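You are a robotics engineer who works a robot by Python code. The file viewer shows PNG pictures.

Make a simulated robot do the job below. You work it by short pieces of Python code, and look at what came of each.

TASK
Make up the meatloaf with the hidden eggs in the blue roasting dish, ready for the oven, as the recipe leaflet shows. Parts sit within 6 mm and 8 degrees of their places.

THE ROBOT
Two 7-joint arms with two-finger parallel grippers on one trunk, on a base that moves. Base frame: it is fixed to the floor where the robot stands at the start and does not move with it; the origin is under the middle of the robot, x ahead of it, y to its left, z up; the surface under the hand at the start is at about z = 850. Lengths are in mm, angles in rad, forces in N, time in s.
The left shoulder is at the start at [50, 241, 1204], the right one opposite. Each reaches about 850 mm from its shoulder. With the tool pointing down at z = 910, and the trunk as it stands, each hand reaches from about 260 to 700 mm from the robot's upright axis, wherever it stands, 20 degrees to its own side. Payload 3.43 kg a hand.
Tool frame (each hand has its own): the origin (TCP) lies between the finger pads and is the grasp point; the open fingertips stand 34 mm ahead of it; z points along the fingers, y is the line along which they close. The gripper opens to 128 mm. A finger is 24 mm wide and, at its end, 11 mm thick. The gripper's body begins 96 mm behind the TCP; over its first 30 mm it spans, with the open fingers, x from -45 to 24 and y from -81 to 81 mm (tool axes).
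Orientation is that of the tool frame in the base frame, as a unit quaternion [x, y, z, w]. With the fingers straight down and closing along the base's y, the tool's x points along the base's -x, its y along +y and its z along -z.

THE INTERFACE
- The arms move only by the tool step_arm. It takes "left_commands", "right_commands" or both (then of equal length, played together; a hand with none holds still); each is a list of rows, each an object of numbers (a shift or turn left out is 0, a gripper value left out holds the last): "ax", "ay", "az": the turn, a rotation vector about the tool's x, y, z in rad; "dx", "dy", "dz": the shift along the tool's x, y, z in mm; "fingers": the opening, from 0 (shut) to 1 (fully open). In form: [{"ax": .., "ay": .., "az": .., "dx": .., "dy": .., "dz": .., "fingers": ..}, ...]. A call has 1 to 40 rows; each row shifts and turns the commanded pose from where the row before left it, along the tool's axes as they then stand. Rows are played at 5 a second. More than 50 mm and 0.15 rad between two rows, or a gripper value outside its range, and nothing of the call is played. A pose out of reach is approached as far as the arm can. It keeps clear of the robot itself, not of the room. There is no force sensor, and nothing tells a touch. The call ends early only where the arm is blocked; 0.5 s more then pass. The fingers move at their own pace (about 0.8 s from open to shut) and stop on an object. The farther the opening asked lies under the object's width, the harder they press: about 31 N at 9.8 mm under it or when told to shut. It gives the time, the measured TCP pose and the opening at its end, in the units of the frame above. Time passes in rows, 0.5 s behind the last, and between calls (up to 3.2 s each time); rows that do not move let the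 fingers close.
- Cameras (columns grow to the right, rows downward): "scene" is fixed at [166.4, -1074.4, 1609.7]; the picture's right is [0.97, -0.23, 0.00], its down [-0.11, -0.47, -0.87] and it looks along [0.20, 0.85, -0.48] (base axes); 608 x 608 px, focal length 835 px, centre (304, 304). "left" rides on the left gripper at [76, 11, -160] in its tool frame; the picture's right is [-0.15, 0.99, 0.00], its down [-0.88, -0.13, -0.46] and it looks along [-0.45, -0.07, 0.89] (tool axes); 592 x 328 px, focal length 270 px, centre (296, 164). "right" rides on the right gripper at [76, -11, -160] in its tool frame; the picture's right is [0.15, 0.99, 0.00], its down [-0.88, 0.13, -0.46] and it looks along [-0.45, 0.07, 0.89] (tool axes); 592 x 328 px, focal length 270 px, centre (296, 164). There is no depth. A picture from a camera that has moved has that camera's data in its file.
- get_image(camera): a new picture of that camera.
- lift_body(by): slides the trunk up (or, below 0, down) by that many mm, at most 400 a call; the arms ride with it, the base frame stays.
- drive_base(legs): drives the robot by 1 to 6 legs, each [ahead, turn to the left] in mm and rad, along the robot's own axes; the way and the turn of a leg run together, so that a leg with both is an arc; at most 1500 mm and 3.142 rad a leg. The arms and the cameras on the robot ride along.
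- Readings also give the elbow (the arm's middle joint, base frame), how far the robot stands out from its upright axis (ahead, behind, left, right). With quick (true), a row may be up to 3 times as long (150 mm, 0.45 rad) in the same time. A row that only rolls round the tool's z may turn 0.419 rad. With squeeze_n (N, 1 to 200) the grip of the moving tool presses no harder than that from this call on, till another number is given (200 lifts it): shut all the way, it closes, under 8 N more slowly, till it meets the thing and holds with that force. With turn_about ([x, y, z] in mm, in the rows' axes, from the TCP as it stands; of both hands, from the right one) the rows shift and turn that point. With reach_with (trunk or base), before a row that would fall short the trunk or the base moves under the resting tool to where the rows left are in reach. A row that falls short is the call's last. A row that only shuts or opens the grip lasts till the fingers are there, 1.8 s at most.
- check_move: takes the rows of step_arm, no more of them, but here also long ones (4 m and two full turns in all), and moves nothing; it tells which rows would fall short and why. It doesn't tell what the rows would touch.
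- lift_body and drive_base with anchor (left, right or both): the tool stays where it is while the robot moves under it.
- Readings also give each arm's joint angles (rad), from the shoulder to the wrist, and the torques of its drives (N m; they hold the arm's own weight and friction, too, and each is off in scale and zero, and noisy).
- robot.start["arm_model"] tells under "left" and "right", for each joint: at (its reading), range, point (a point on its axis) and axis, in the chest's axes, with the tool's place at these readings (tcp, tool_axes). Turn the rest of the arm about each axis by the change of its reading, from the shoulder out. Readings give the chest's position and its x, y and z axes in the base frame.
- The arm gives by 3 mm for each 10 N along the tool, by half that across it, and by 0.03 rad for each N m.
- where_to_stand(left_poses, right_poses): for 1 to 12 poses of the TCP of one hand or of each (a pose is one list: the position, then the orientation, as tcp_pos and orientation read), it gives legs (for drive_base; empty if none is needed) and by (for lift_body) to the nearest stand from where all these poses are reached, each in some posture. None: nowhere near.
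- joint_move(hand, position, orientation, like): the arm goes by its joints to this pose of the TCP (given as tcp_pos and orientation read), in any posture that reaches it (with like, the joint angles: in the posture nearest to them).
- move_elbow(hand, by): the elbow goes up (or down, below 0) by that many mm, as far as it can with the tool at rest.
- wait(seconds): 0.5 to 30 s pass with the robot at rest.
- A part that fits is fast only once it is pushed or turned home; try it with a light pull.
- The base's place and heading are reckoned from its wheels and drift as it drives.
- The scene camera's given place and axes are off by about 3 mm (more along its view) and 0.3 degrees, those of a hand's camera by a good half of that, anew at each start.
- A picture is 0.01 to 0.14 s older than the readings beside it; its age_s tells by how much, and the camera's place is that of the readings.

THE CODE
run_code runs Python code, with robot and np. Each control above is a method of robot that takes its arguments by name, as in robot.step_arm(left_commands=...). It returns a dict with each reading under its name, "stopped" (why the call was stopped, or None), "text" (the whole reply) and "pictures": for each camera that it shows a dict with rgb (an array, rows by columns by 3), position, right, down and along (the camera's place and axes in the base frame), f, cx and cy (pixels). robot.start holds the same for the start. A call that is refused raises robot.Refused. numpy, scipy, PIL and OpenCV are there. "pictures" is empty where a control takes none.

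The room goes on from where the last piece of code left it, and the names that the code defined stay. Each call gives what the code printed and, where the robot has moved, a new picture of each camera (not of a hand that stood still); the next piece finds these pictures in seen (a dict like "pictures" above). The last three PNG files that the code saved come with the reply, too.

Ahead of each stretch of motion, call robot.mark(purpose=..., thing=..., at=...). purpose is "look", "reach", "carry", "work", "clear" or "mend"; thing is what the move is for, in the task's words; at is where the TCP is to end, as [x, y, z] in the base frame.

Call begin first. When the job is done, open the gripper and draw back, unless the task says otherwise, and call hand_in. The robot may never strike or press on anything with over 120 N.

Request:
begin()

```text
The code runs in /workdir/runs/start0.
clock: 0.0
left_tcp_pos: [423.4, 116.0, 1158.7]
left_orientation: [0.0, 1.0, -0.001, 0.0]
left_grip_width: 128.2
left_joint angles: [1.967, 0.527, -1.471, 1.672, -1.19, 1.822, -1.93]
left_joint torques: [12.39, -0.19, 6.77, -1.78, 0.17, 0.04, 0.01]
left_elbow: [307.1, 381.1, 1313.7]
right_tcp_pos: [354.7, -259.7, 1000.5]
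right_orientation: [0.0, 1.0, 0.0, 0.0]
right_grip_width: 127.9
right_joint angles: [-0.595, 2.288, 0.527, 2.218, 1.953, -1.087, 0.948]
right_joint torques: [9.94, 4.86, 3.02, -2.49, 0.01, 0.03, 0.01]
right_elbow: [183.4, -465.3, 1368.3]
trunk travel left (down, up): [-375.0, 26.0]
robot x, y, heading: [0.6, -0.1, -0.0]
stands out: [470.0, 280.0, 442.0, 541.0]
chest position: [-1.2, -0.4, 1203.8]
chest axes: [[1.0, 0.0, 0.0], [0.0, 1.0, 0.0], [0.0, 0.0, 1.0]]
at 0 s; pictures: scene, right, left
```

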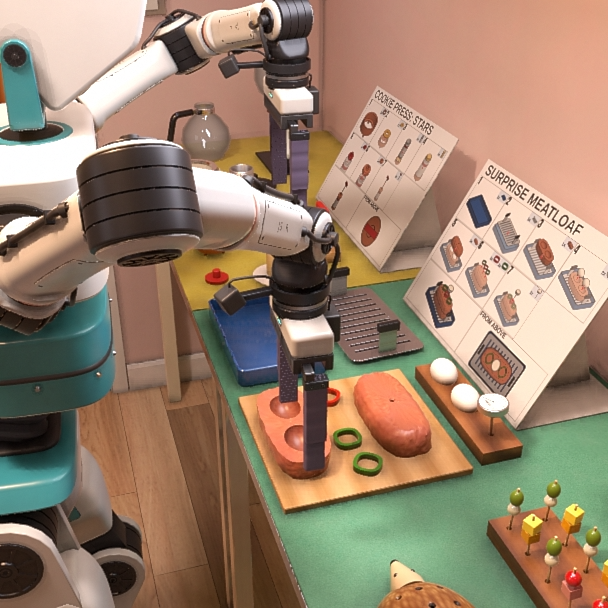

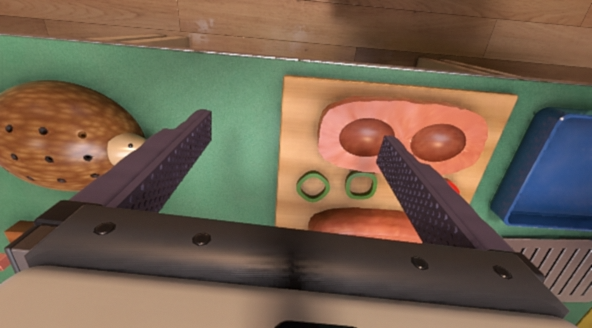

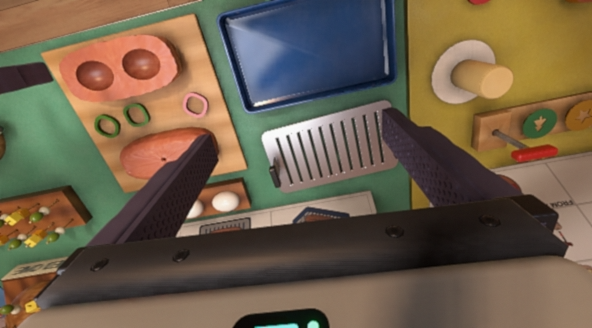

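```python
from PIL import Image
import cv2
print(robot.start.keys())
P=robot.start['pictures']
for k,v in P.items():
    print(k,{a:(b if a!='rgb' else b.shape) for a,b in v.items()})
def crop(img,box,s,name):
    im=Image.fromarray(img).crop(box); im=im.resize((im.width*s,im.height*s),Image.BICUBIC); im.save(name)
crop(P['scene']['rgb'],(395,150,608,435),4,'a.png')
crop(P['scene']['rgb'],(200,270,540,520),4,'b.png')
crop(P['left']['rgb'],(20,0,420,240),3,'c.png')
print(robot.start['arm_model'])
```

```text
dict_keys(['stopped', 'text', 'clock', 'left_tcp_pos', 'left_orientation', 'left_grip_width', 'left_joint angles', 'left_joint torques', 'left_elbow', 'right_tcp_pos', 'right_orientation', 'right_grip_width', 'right_joint angles', 'right_joint torques', 'right_elbow', 'trunk travel left (down, up)', 'robot x, y, heading', 'stands out', 'chest position', 'chest axes', 'pictures', 'arm_model'])
scene {'position': array([  166.4, -1074.4,  1609.7]), 'right': array([ 0.9726, -0.2327,  0.    ]), 'down': array([-0.1128, -0.4717, -0.8745]), 'along': array([ 0.2035,  0.8505, -0.485 ]), 'f': 835.2, 'cx': 304.0, 'cy': 304.0, 'age_s': 0.049, 'rgb': (608, 608, 3)}
right {'position': array([ 280.3, -272.5, 1161.1]), 'right': array([-0.1461,  0.9893,  0.001 ]), 'down': array([0.8806, 0.1296, 0.4558]), 'along': array([ 0.4508,  0.0675, -0.8901]), 'f': 269.5, 'cx': 296.0, 'cy': 164.0, 'age_s': 0.045, 'rgb': (328, 592, 3)}
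left {'position': array([ 349.4,  127. , 1317.9]), 'right': array([1.463e-01, 9.892e-01, 1.000e-04]), 'down': array([ 0.88  , -0.1301,  0.4568]), 'along': array([ 0.4519, -0.0667, -0.8896]), 'f': 269.5, 'cx': 296.0, 'cy': 164.0, 'age_s': 0.046, 'rgb': (328, 592, 3)}
{'left': {'at': [1.96681, 0.52726, -1.47166, 1.6722, -1.19066, 1.82195, -1.93068], 'range': [[-1.15192, 2.96706], [-0.40143, 2.56563], [-2.56563, 2.56563], [0.03491, 2.51327], [-2.86234, 2.86234], [-2.00713, 2.00713], [-3.00197, 3.00197]], 'point': [[50.0, 176.7, 0.0], [50.0, 241.1, 0.0], [124.2, 287.9, 31.0], [305.7, 379.9, 109.0], [355.1, 301.2, 140.2], [424.6, 116.2, 191.0], [424.7, 116.2, 136.0]], 'axis': [[0.0, -1.0, 0.0], [-0.3857, 0.0, 0.9226], [-0.7974, -0.5031, -0.3334], [0.4298, -0.0855, -0.8989], [-0.3409, 0.9065, -0.2492], [0.9359, 0.3523, 0.0012], [-0.0014, 0.0003, 1.0]], 'slides': [False, False, False, False, False, False, False], 'tcp': [425.0, 116.2, -45.0], 'tool_axes': [[-1.0, -0.0002, -0.0014], [-0.0002, 1.0, -0.0003], [0.0014, -0.0003, -1.0]]}, 'right': {'at': [-0.59516, 2.28848, 0.52622, 2.21919, 1.9532, -1.08647, 0.94736], 'range': [[-1.15192, 2.96706], [-0.40143, 2.56563], [-2.56563, 2.56563], [0.03491, 2.51327], [-2.86234, 2.86234], [-2.00713, 2.00713], [-3.00197, 3.00197]], 'point': [[50.0, -176.8, 0.0], [50.0, -241.2, 0.0], [84.3, -311.2, 50.6], [182.9, -468.1, 165.4], [249.6, -407.1, 127.3], [355.1, -260.6, 32.4], [355.1, -260.6, -22.6]], 'axis': [[0.0, -1.0, 0.0], [-0.8281, 0.0, 0.5606], [0.3687, -0.7533, 0.5446], [-0.0508, 0.5687, 0.821], [0.5172, 0.7182, -0.4655], [0.8116, -0.5842, 0.0004], [0.0004, -0.0001, -1.0]], 'slides': [False, False, False, False, False, False, False], 'tcp': [355.2, -260.7, -203.6], 'tool_axes': [[-1.0, 0.0004, -0.0004], [0.0004, 1.0, -0.0001], [0.0004, -0.0001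, -1.0]]}}
at 0 s; pictures: a.png, b.png, c.png
```

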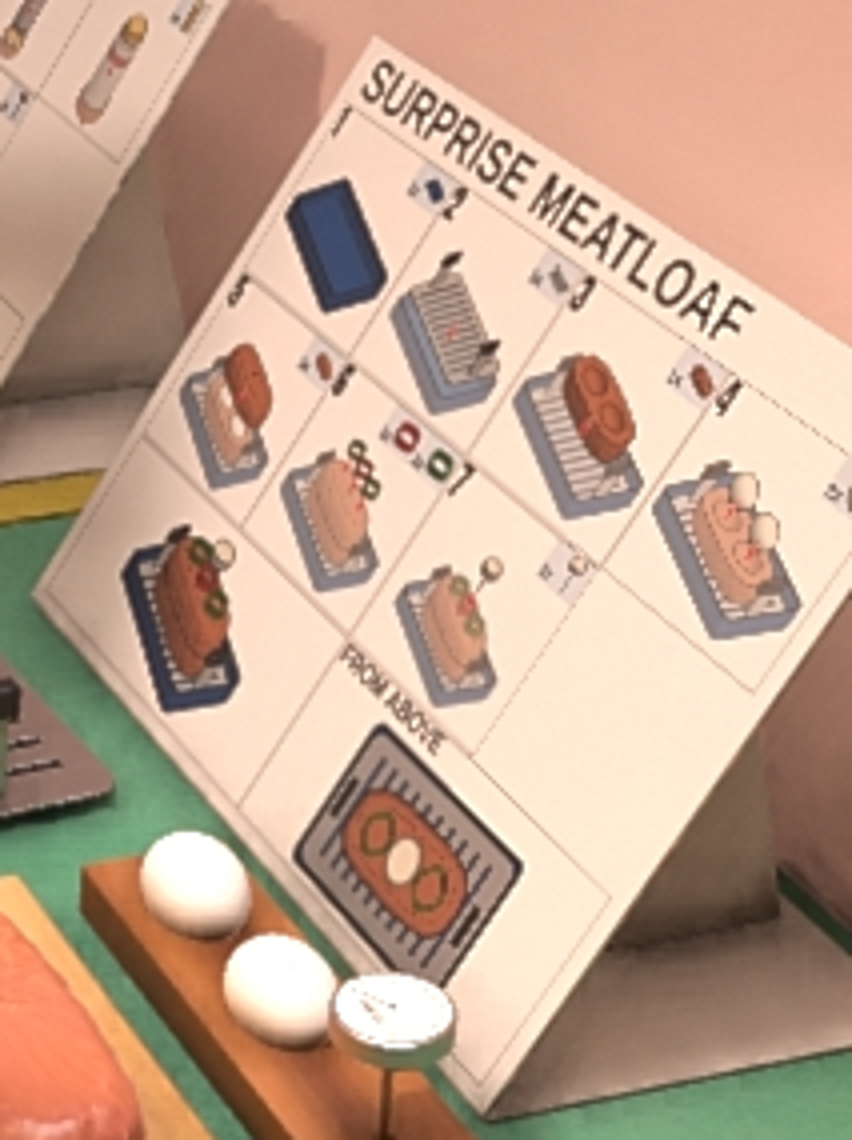

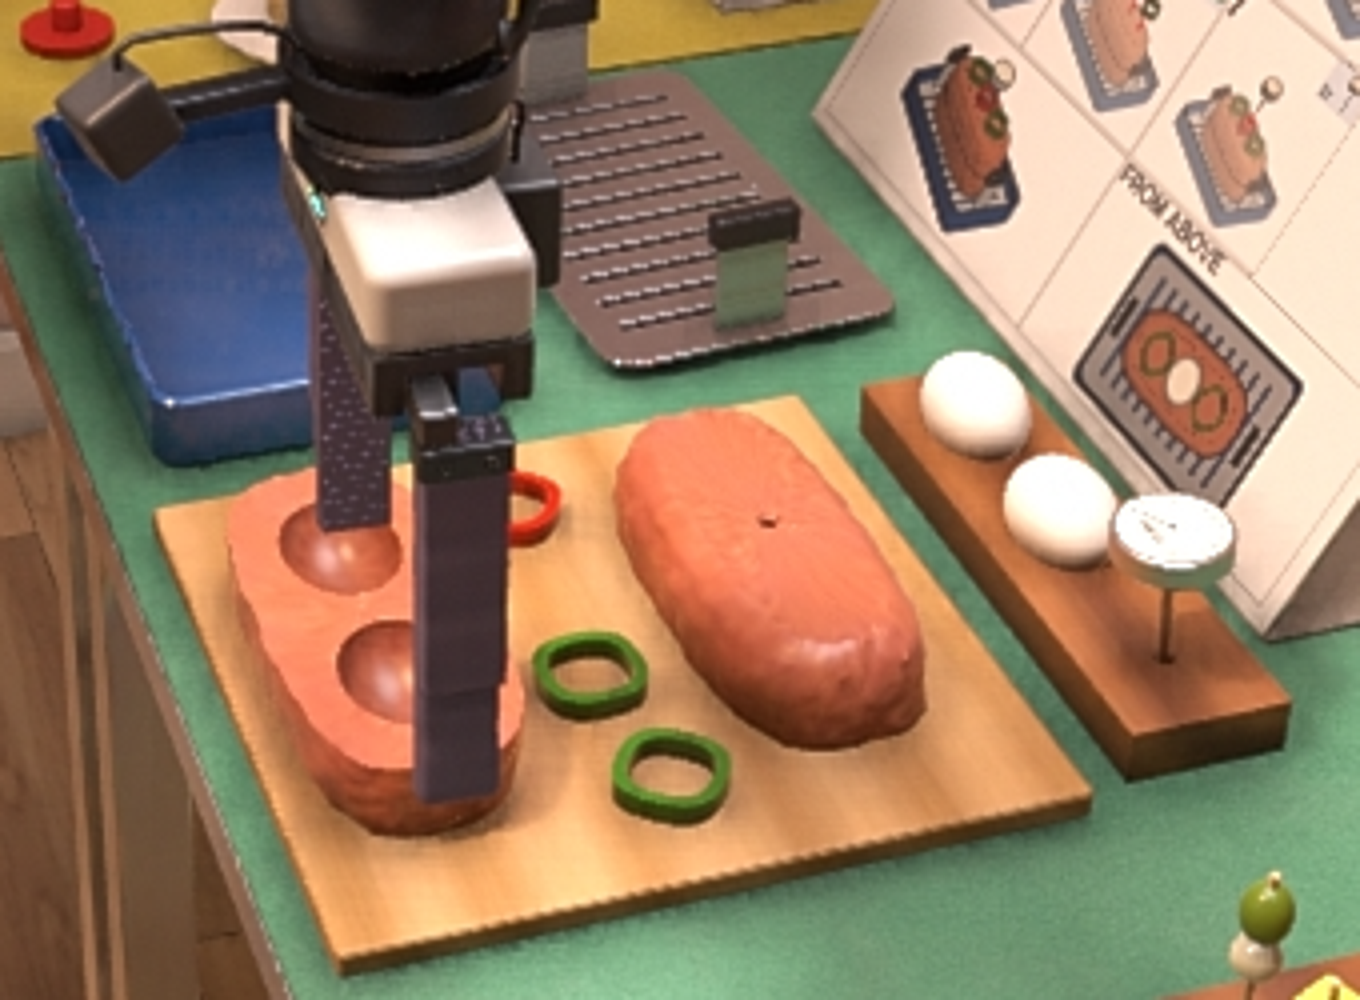

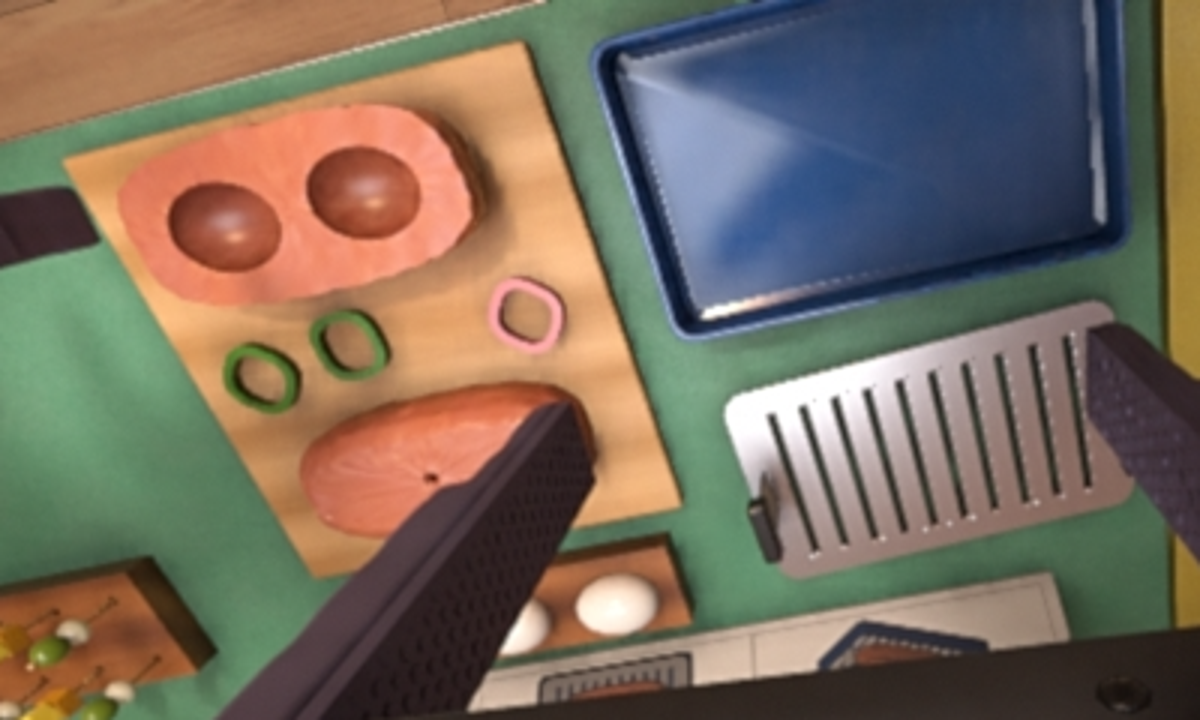

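```python
def ray(c,u,v):
    d=np.array(c['along'])+(u-c['cx'])/c['f']*np.array(c['right'])+(v-c['cy'])/c['f']*np.array(c['down'])
    return d/np.linalg.norm(d)
def hit(c,u,v,z):
    d=ray(c,u,v);p=np.array(c['position']);return p+d*(z-p[2])/d[2]
def proj(c,X):
    X=np.asarray(X,float)-np.array(c['position'])
    w=X@np.array(c['along'])
    return np.stack([c['cx']+c['f']*(X@np.array(c['right']))/w,c['cy']+c['f']*(X@np.array(c['down']))/w],-1)
def tri(obs):
    A=np.zeros((3,3));b=np.zeros(3)
    for c,u,v in obs:
        d=ray(c,u,v);M=np.eye(3)-np.outer(d,d);A+=M;b+=M@np.array(c['position'])
    X=np.linalg.solve(A,b)
    return X,[np.round(proj(c,X)-[u,v],1) for c,u,v in obs]
S0=P['scene'];L0=P['left'];R0=P['right']
src=np.float32([[395+376/4,150+37/4],[395+32/4,150+596/4],[395+487/4,150+1118/4],[395+1000/4,150+432/4]])-0.5
dst=np.float32([[20,20],[20,1020],[1320,1020],[1320,20]])
H=cv2.getPerspectiveTransform(src,dst)
ims=[S0['rgb'].astype(float)]+[robot.get_image(camera='scene')['pictures']['scene']['rgb'].astype(float) for i in range(3)]
av=np.mean(ims,0).astype(np.uint8)
Image.fromarray(cv2.warpPerspective(av,H,(1340,1040),flags=cv2.INTER_LANCZOS4)).save('a.png')
def ortho(c,z,x0,x1,y0,y1,s,name=None,grid=50):
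    # picture: up = +x, left = +y
    ys=np.arange(y1,y0,-1/s);xs=np.arange(x1,x0,-1/s)
    Y,X=np.meshgrid(ys,xs)
    uv=proj(c,np.stack([X,Y,np.full_like(X,z)],-1))-0.5
    im=cv2.remap(c['rgb'],uv[...,0].astype(np.float32),uv[...,1].astype(np.float32),cv2.INTER_CUBIC)
    im=np.ascontiguousarray(im)
    if grid:
        ov=im.copy()
        for x in range(int(np.ceil(x0/grid)*grid),int(x1)+1,grid):
            r=int(round((x1-x)*s));cv2.line(ov,(0,r),(im.shape[1],r),(255,255,0),1);cv2.putText(im,str(x),(2,r-2),0,0.45,(255,255,255),1);cv2.putText(ov,str(x),(2,r-2),0,0.45,(255,255,255),1)
        for y in range(int(np.ceil(y0/grid)*grid),int(y1)+1,grid):
            r=int(round((y1-y)*s));cv2.line(ov,(r,0),(r,im.shape[0]),(255,255,0),1);cv2.putText(im,str(y),(r+2,12),0,0.45,(255,255,255),1);cv2.putText(ov,str(y),(r+2,12),0,0.45,(255,255,255),1)
        im=cv2.addWeighted(im,0.6,ov,0.4,0)
    if name: Image.fromarray(im).save(name)
    return im
ortho(L0,850,250,750,-350,350,2,'b.png')
ortho(S0,850,250,750,-350,350,2,'c.png');
```

```text
at 0 s; pictures: a.png, b.png, c.png
```

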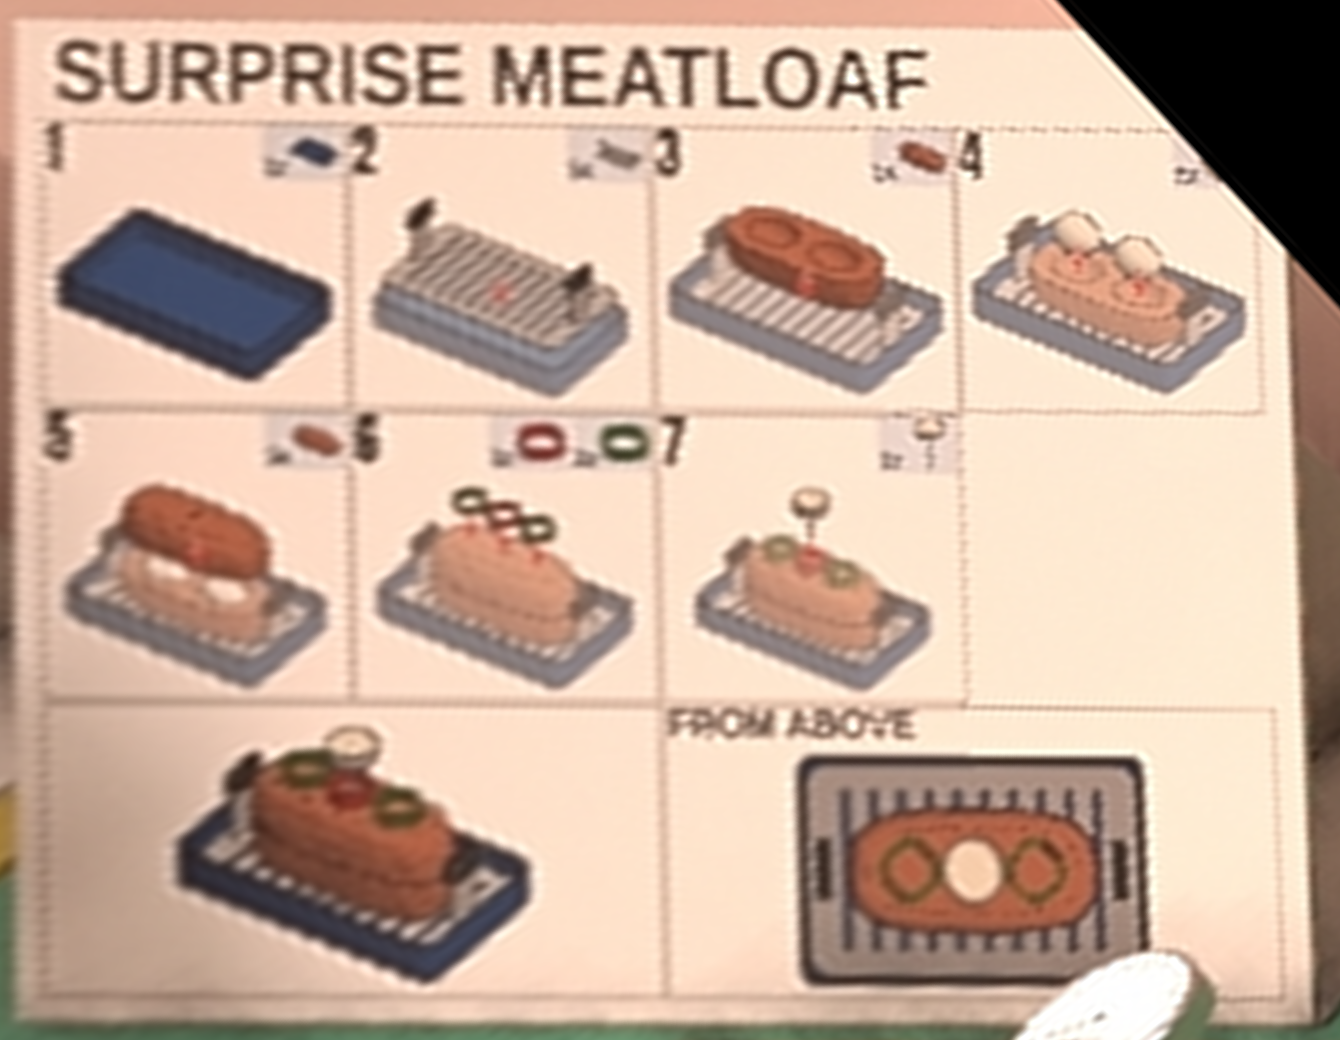

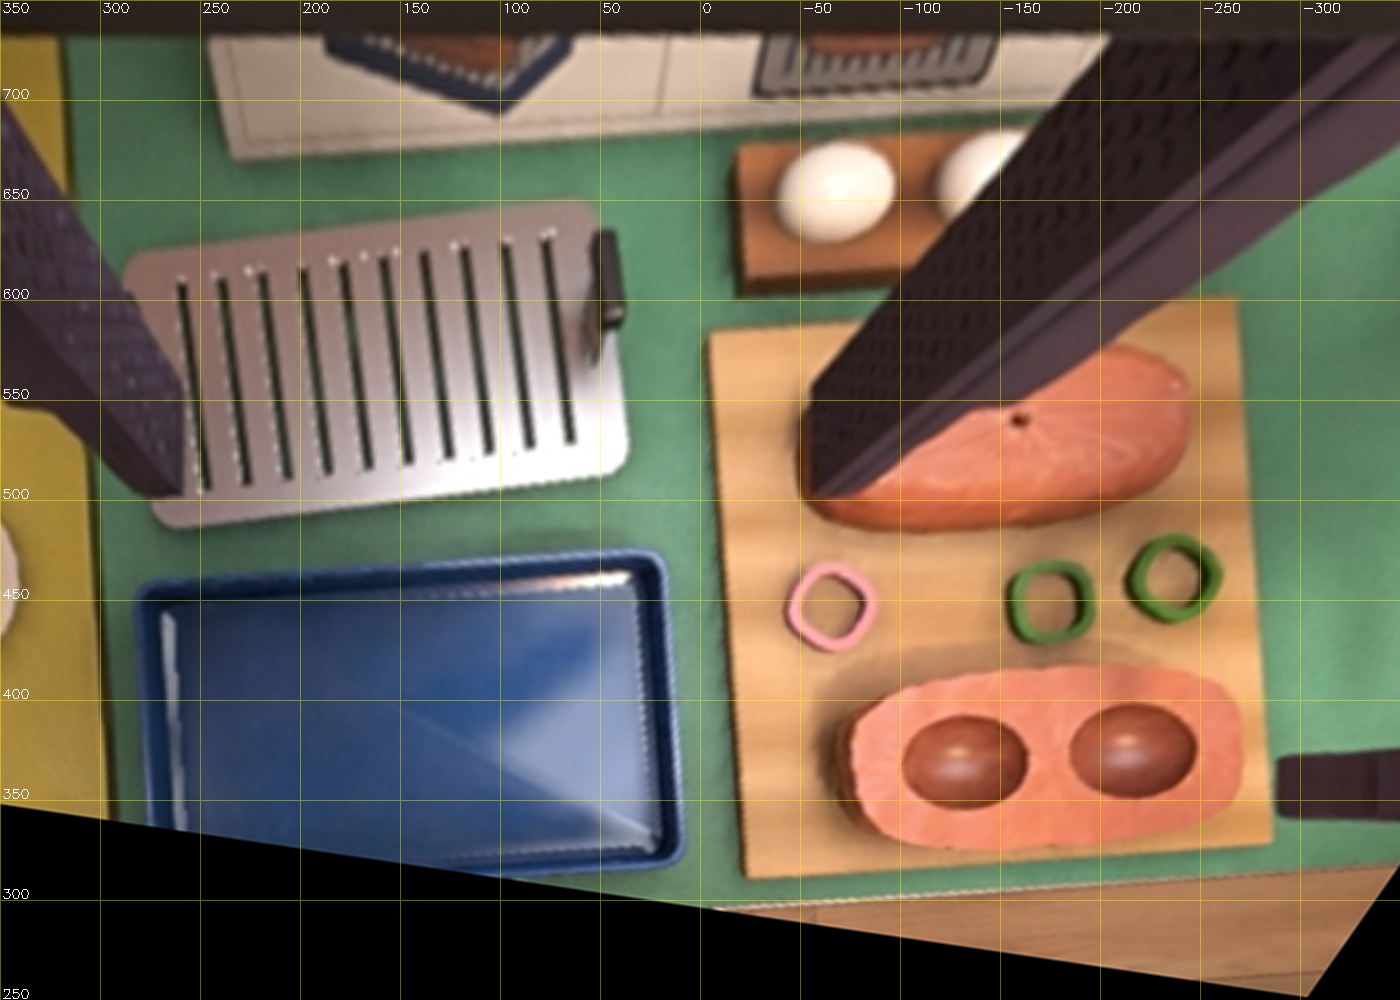

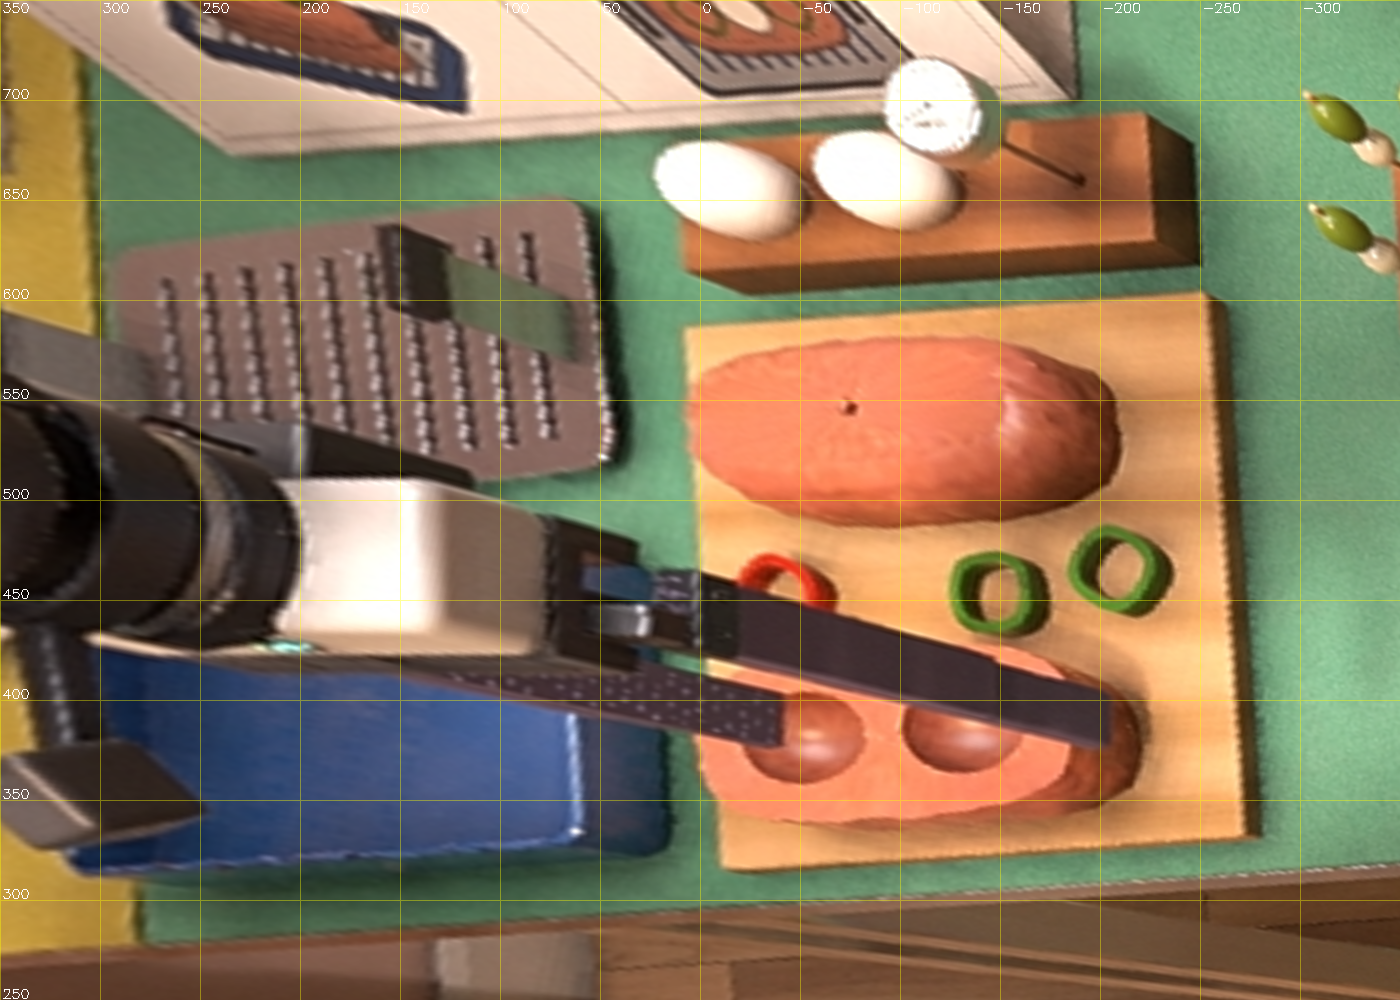

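```python
def zoom(c,box,s,name,pts=None,step=10,gamma=1.0,lines=None):
    img=c['rgb'] if isinstance(c,dict) else c
    if gamma!=1: img=(255*(img/255.)**gamma).astype(np.uint8)
    im=Image.fromarray(img).crop(box); im=np.array(im.resize((im.width*s,im.height*s),Image.BICUBIC))
    for u in range(int(np.ceil(box[0]/step)*step),box[2],step):
        x=(u-box[0])*s; cv2.line(im,(x,0),(x,8),(255,255,0),1); cv2.putText(im,str(u),(x-10,20),0,0.38,(255,255,0),1)
    for v in range(int(np.ceil(box[1]/step)*step),box[3],step):
        y=(v-box[1])*s; cv2.line(im,(0,y),(8,y),(255,255,0),1); cv2.putText(im,str(v),(10,y+4),0,0.38,(255,255,0),1)
    if pts is not None:
        for X in pts:
            uv=proj(c,X); cv2.drawMarker(im,(int((uv[0]-box[0])*s),int((uv[1]-box[1])*s)),(0,255,255),cv2.MARKER_CROSS,9,1)
    if lines is not None:
        for Ln in lines:
            uv=(proj(c,np.array(Ln))-np.array(box[:2]))*s
            cv2.polylines(im,[np.round(uv*16).astype(np.int32)],False,(0,255,255),1,cv2.LINE_AA,4)
    Image.fromarray(im).save(name); return im
S0=dict(S0);S0['rgb']=av
zoom(S0,(300,255,440,375),9,'a.png',gamma=0.8)
zoom(L0,(205,0,415,200),6,'b.png',gamma=0.8)
zoom(R0,(260,60,592,320),4,'c.png',step=20,gamma=0.8);
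```

```text
at 0 s; pictures: a.png, b.png, c.png
```

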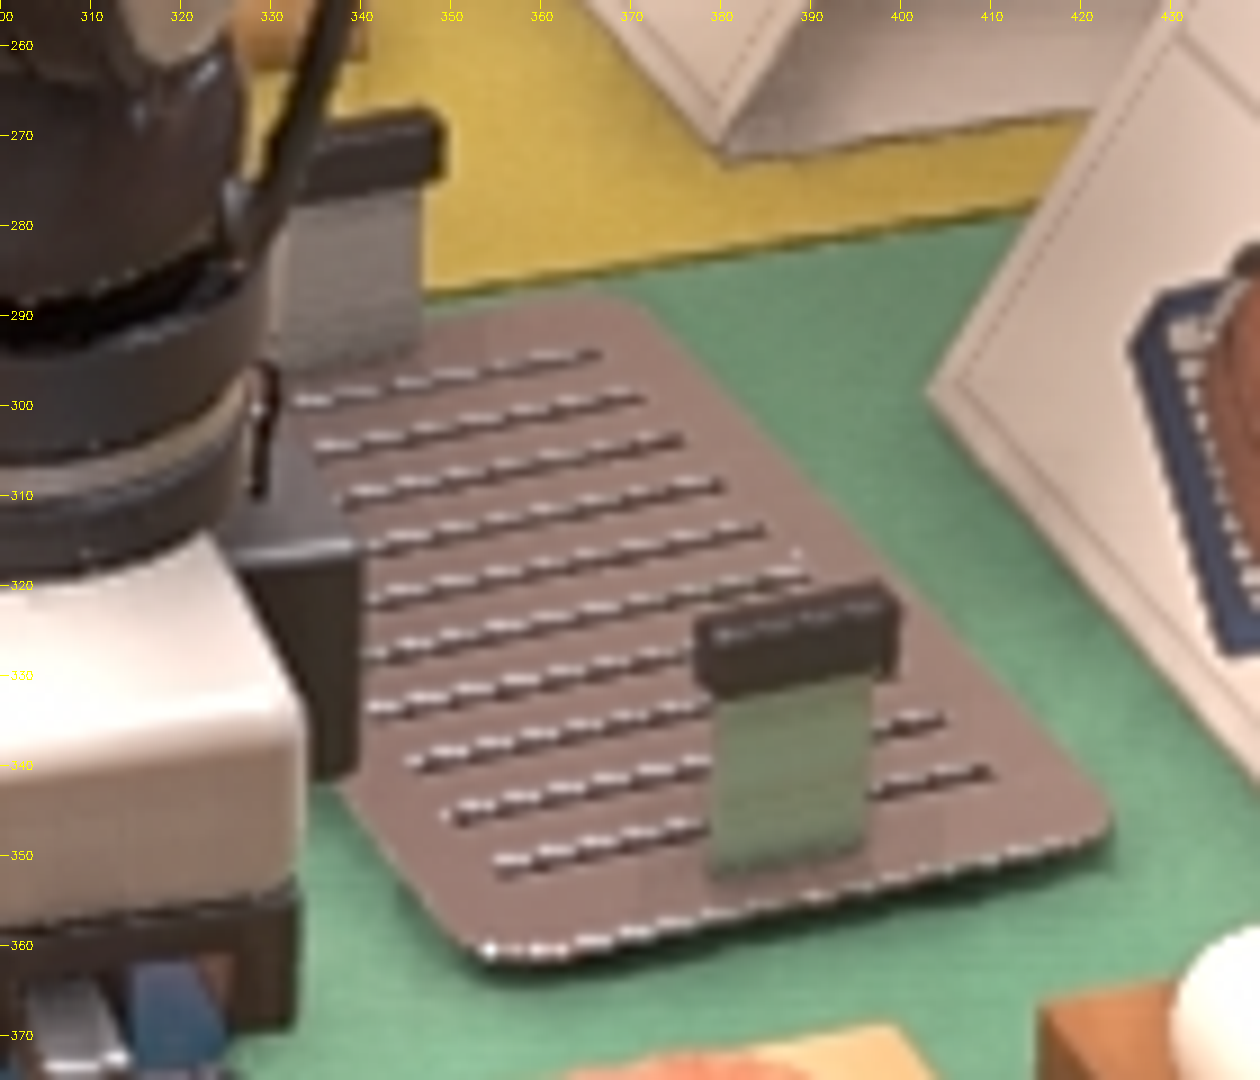

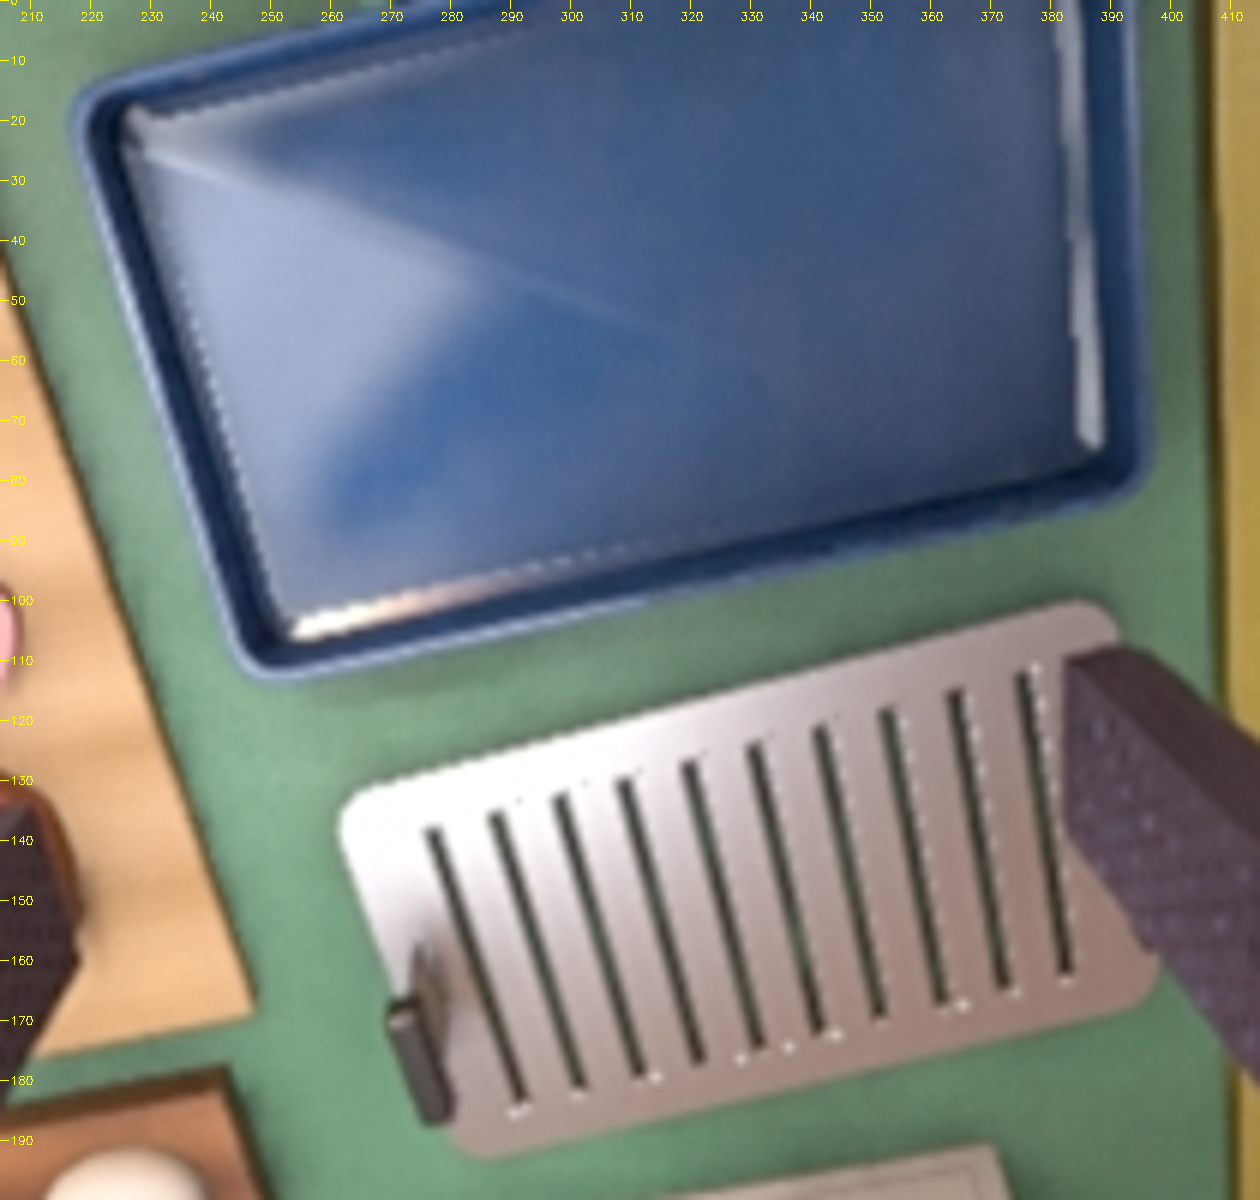

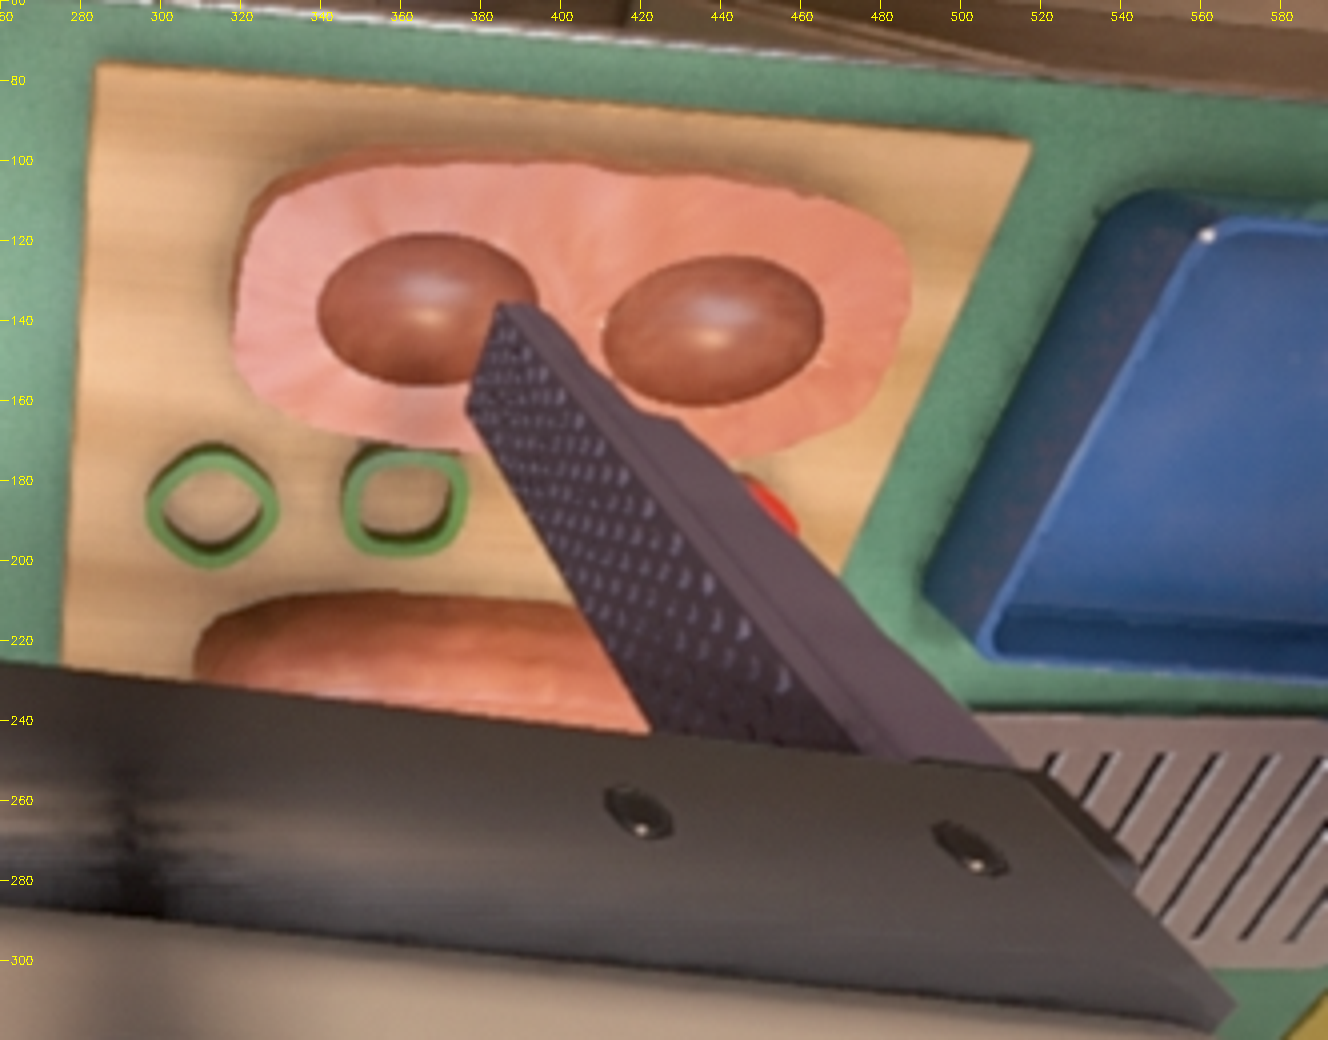

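```python
zoom(S0,(200,280,350,420),8,'a.png',gamma=0.8)
zoom(S0,(230,350,530,520),4,'b.png',gamma=0.9)
zoom(L0,(30,5,260,225),5,'c.png',gamma=0.9)
def zp(box,s,x,y): return (box[0]+x/s,box[1]+y/s)
bS=(300,255);bL=(205,0);bR=(260,60)
print('slot1 near',tri([(S0,*zp(bS,9,494,870)),(L0,*zp(bL,6,432,828)),(R0,*zp(bR,4,1056,753))]))
print('slot1 far',tri([(S0,*zp(bS,9,993,771)),(L0,*zp(bL,6,523,1104)),(R0,*zp(bR,4,1056,753))][:2]))
print('slot10 far',tri([(S0,*zp(bS,9,603,354)),(L0,*zp(bL,6,1067,974))]))
print('handle top near',tri([(S0,*zp(bS,9,705,615)),(L0,*zp(bL,6,400,1015))]))
print('handle top far',tri([(S0,*zp(bS,9,888,590)),(L0,*zp(bL,6,437,1125))]))
print('dish corner',tri([(S0,200+168/4,270+402/4),(L0,*zp(bL,6,88,105)),(R0,*zp(bR,4,1208,234))]))
print('dish corner2',tri([(L0,*zp(bL,6,255,672)),(R0,*zp(bR,4,985,650))]))
```

```text
slot1 near (array([518.40659139,  71.75868292, 869.04378682]), [array([-5.9, -7.6]), array([ 2.2, -1.6]), array([-17.2,  -0.6])])
slot1 far (array([629.52565434,  78.02090939, 855.20139103]), [array([-0.6,  0.4]), array([0.1, 0.7])])
slot10 far (array([607.47500455, 258.56327615, 854.07541705]), [array([-0.6,  0.4]), array([0.1, 0.7])])
handle top near (array([560.90505262,  53.90335088, 912.75405979]), [array([-0.9,  0.5]), array([0.1, 1. ])])
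handle top far (array([598.53855774,  57.68162038, 911.32319747]), [array([-0.4,  0.3]), array([0.1, 0.4])])
dish corner (array([325.58576059,  20.95214468, 880.69362649]), [array([-1.4, -1.3]), array([0.5, 1.8]), array([-2.4, -0.9])])
dish corner2 (array([463.2843947 ,  29.64103378, 885.75874287]), [array([-0. ,  0.5]), array([ 0.3, -0.6])])
at 0 s; pictures: a.png, b.png, c.png
```

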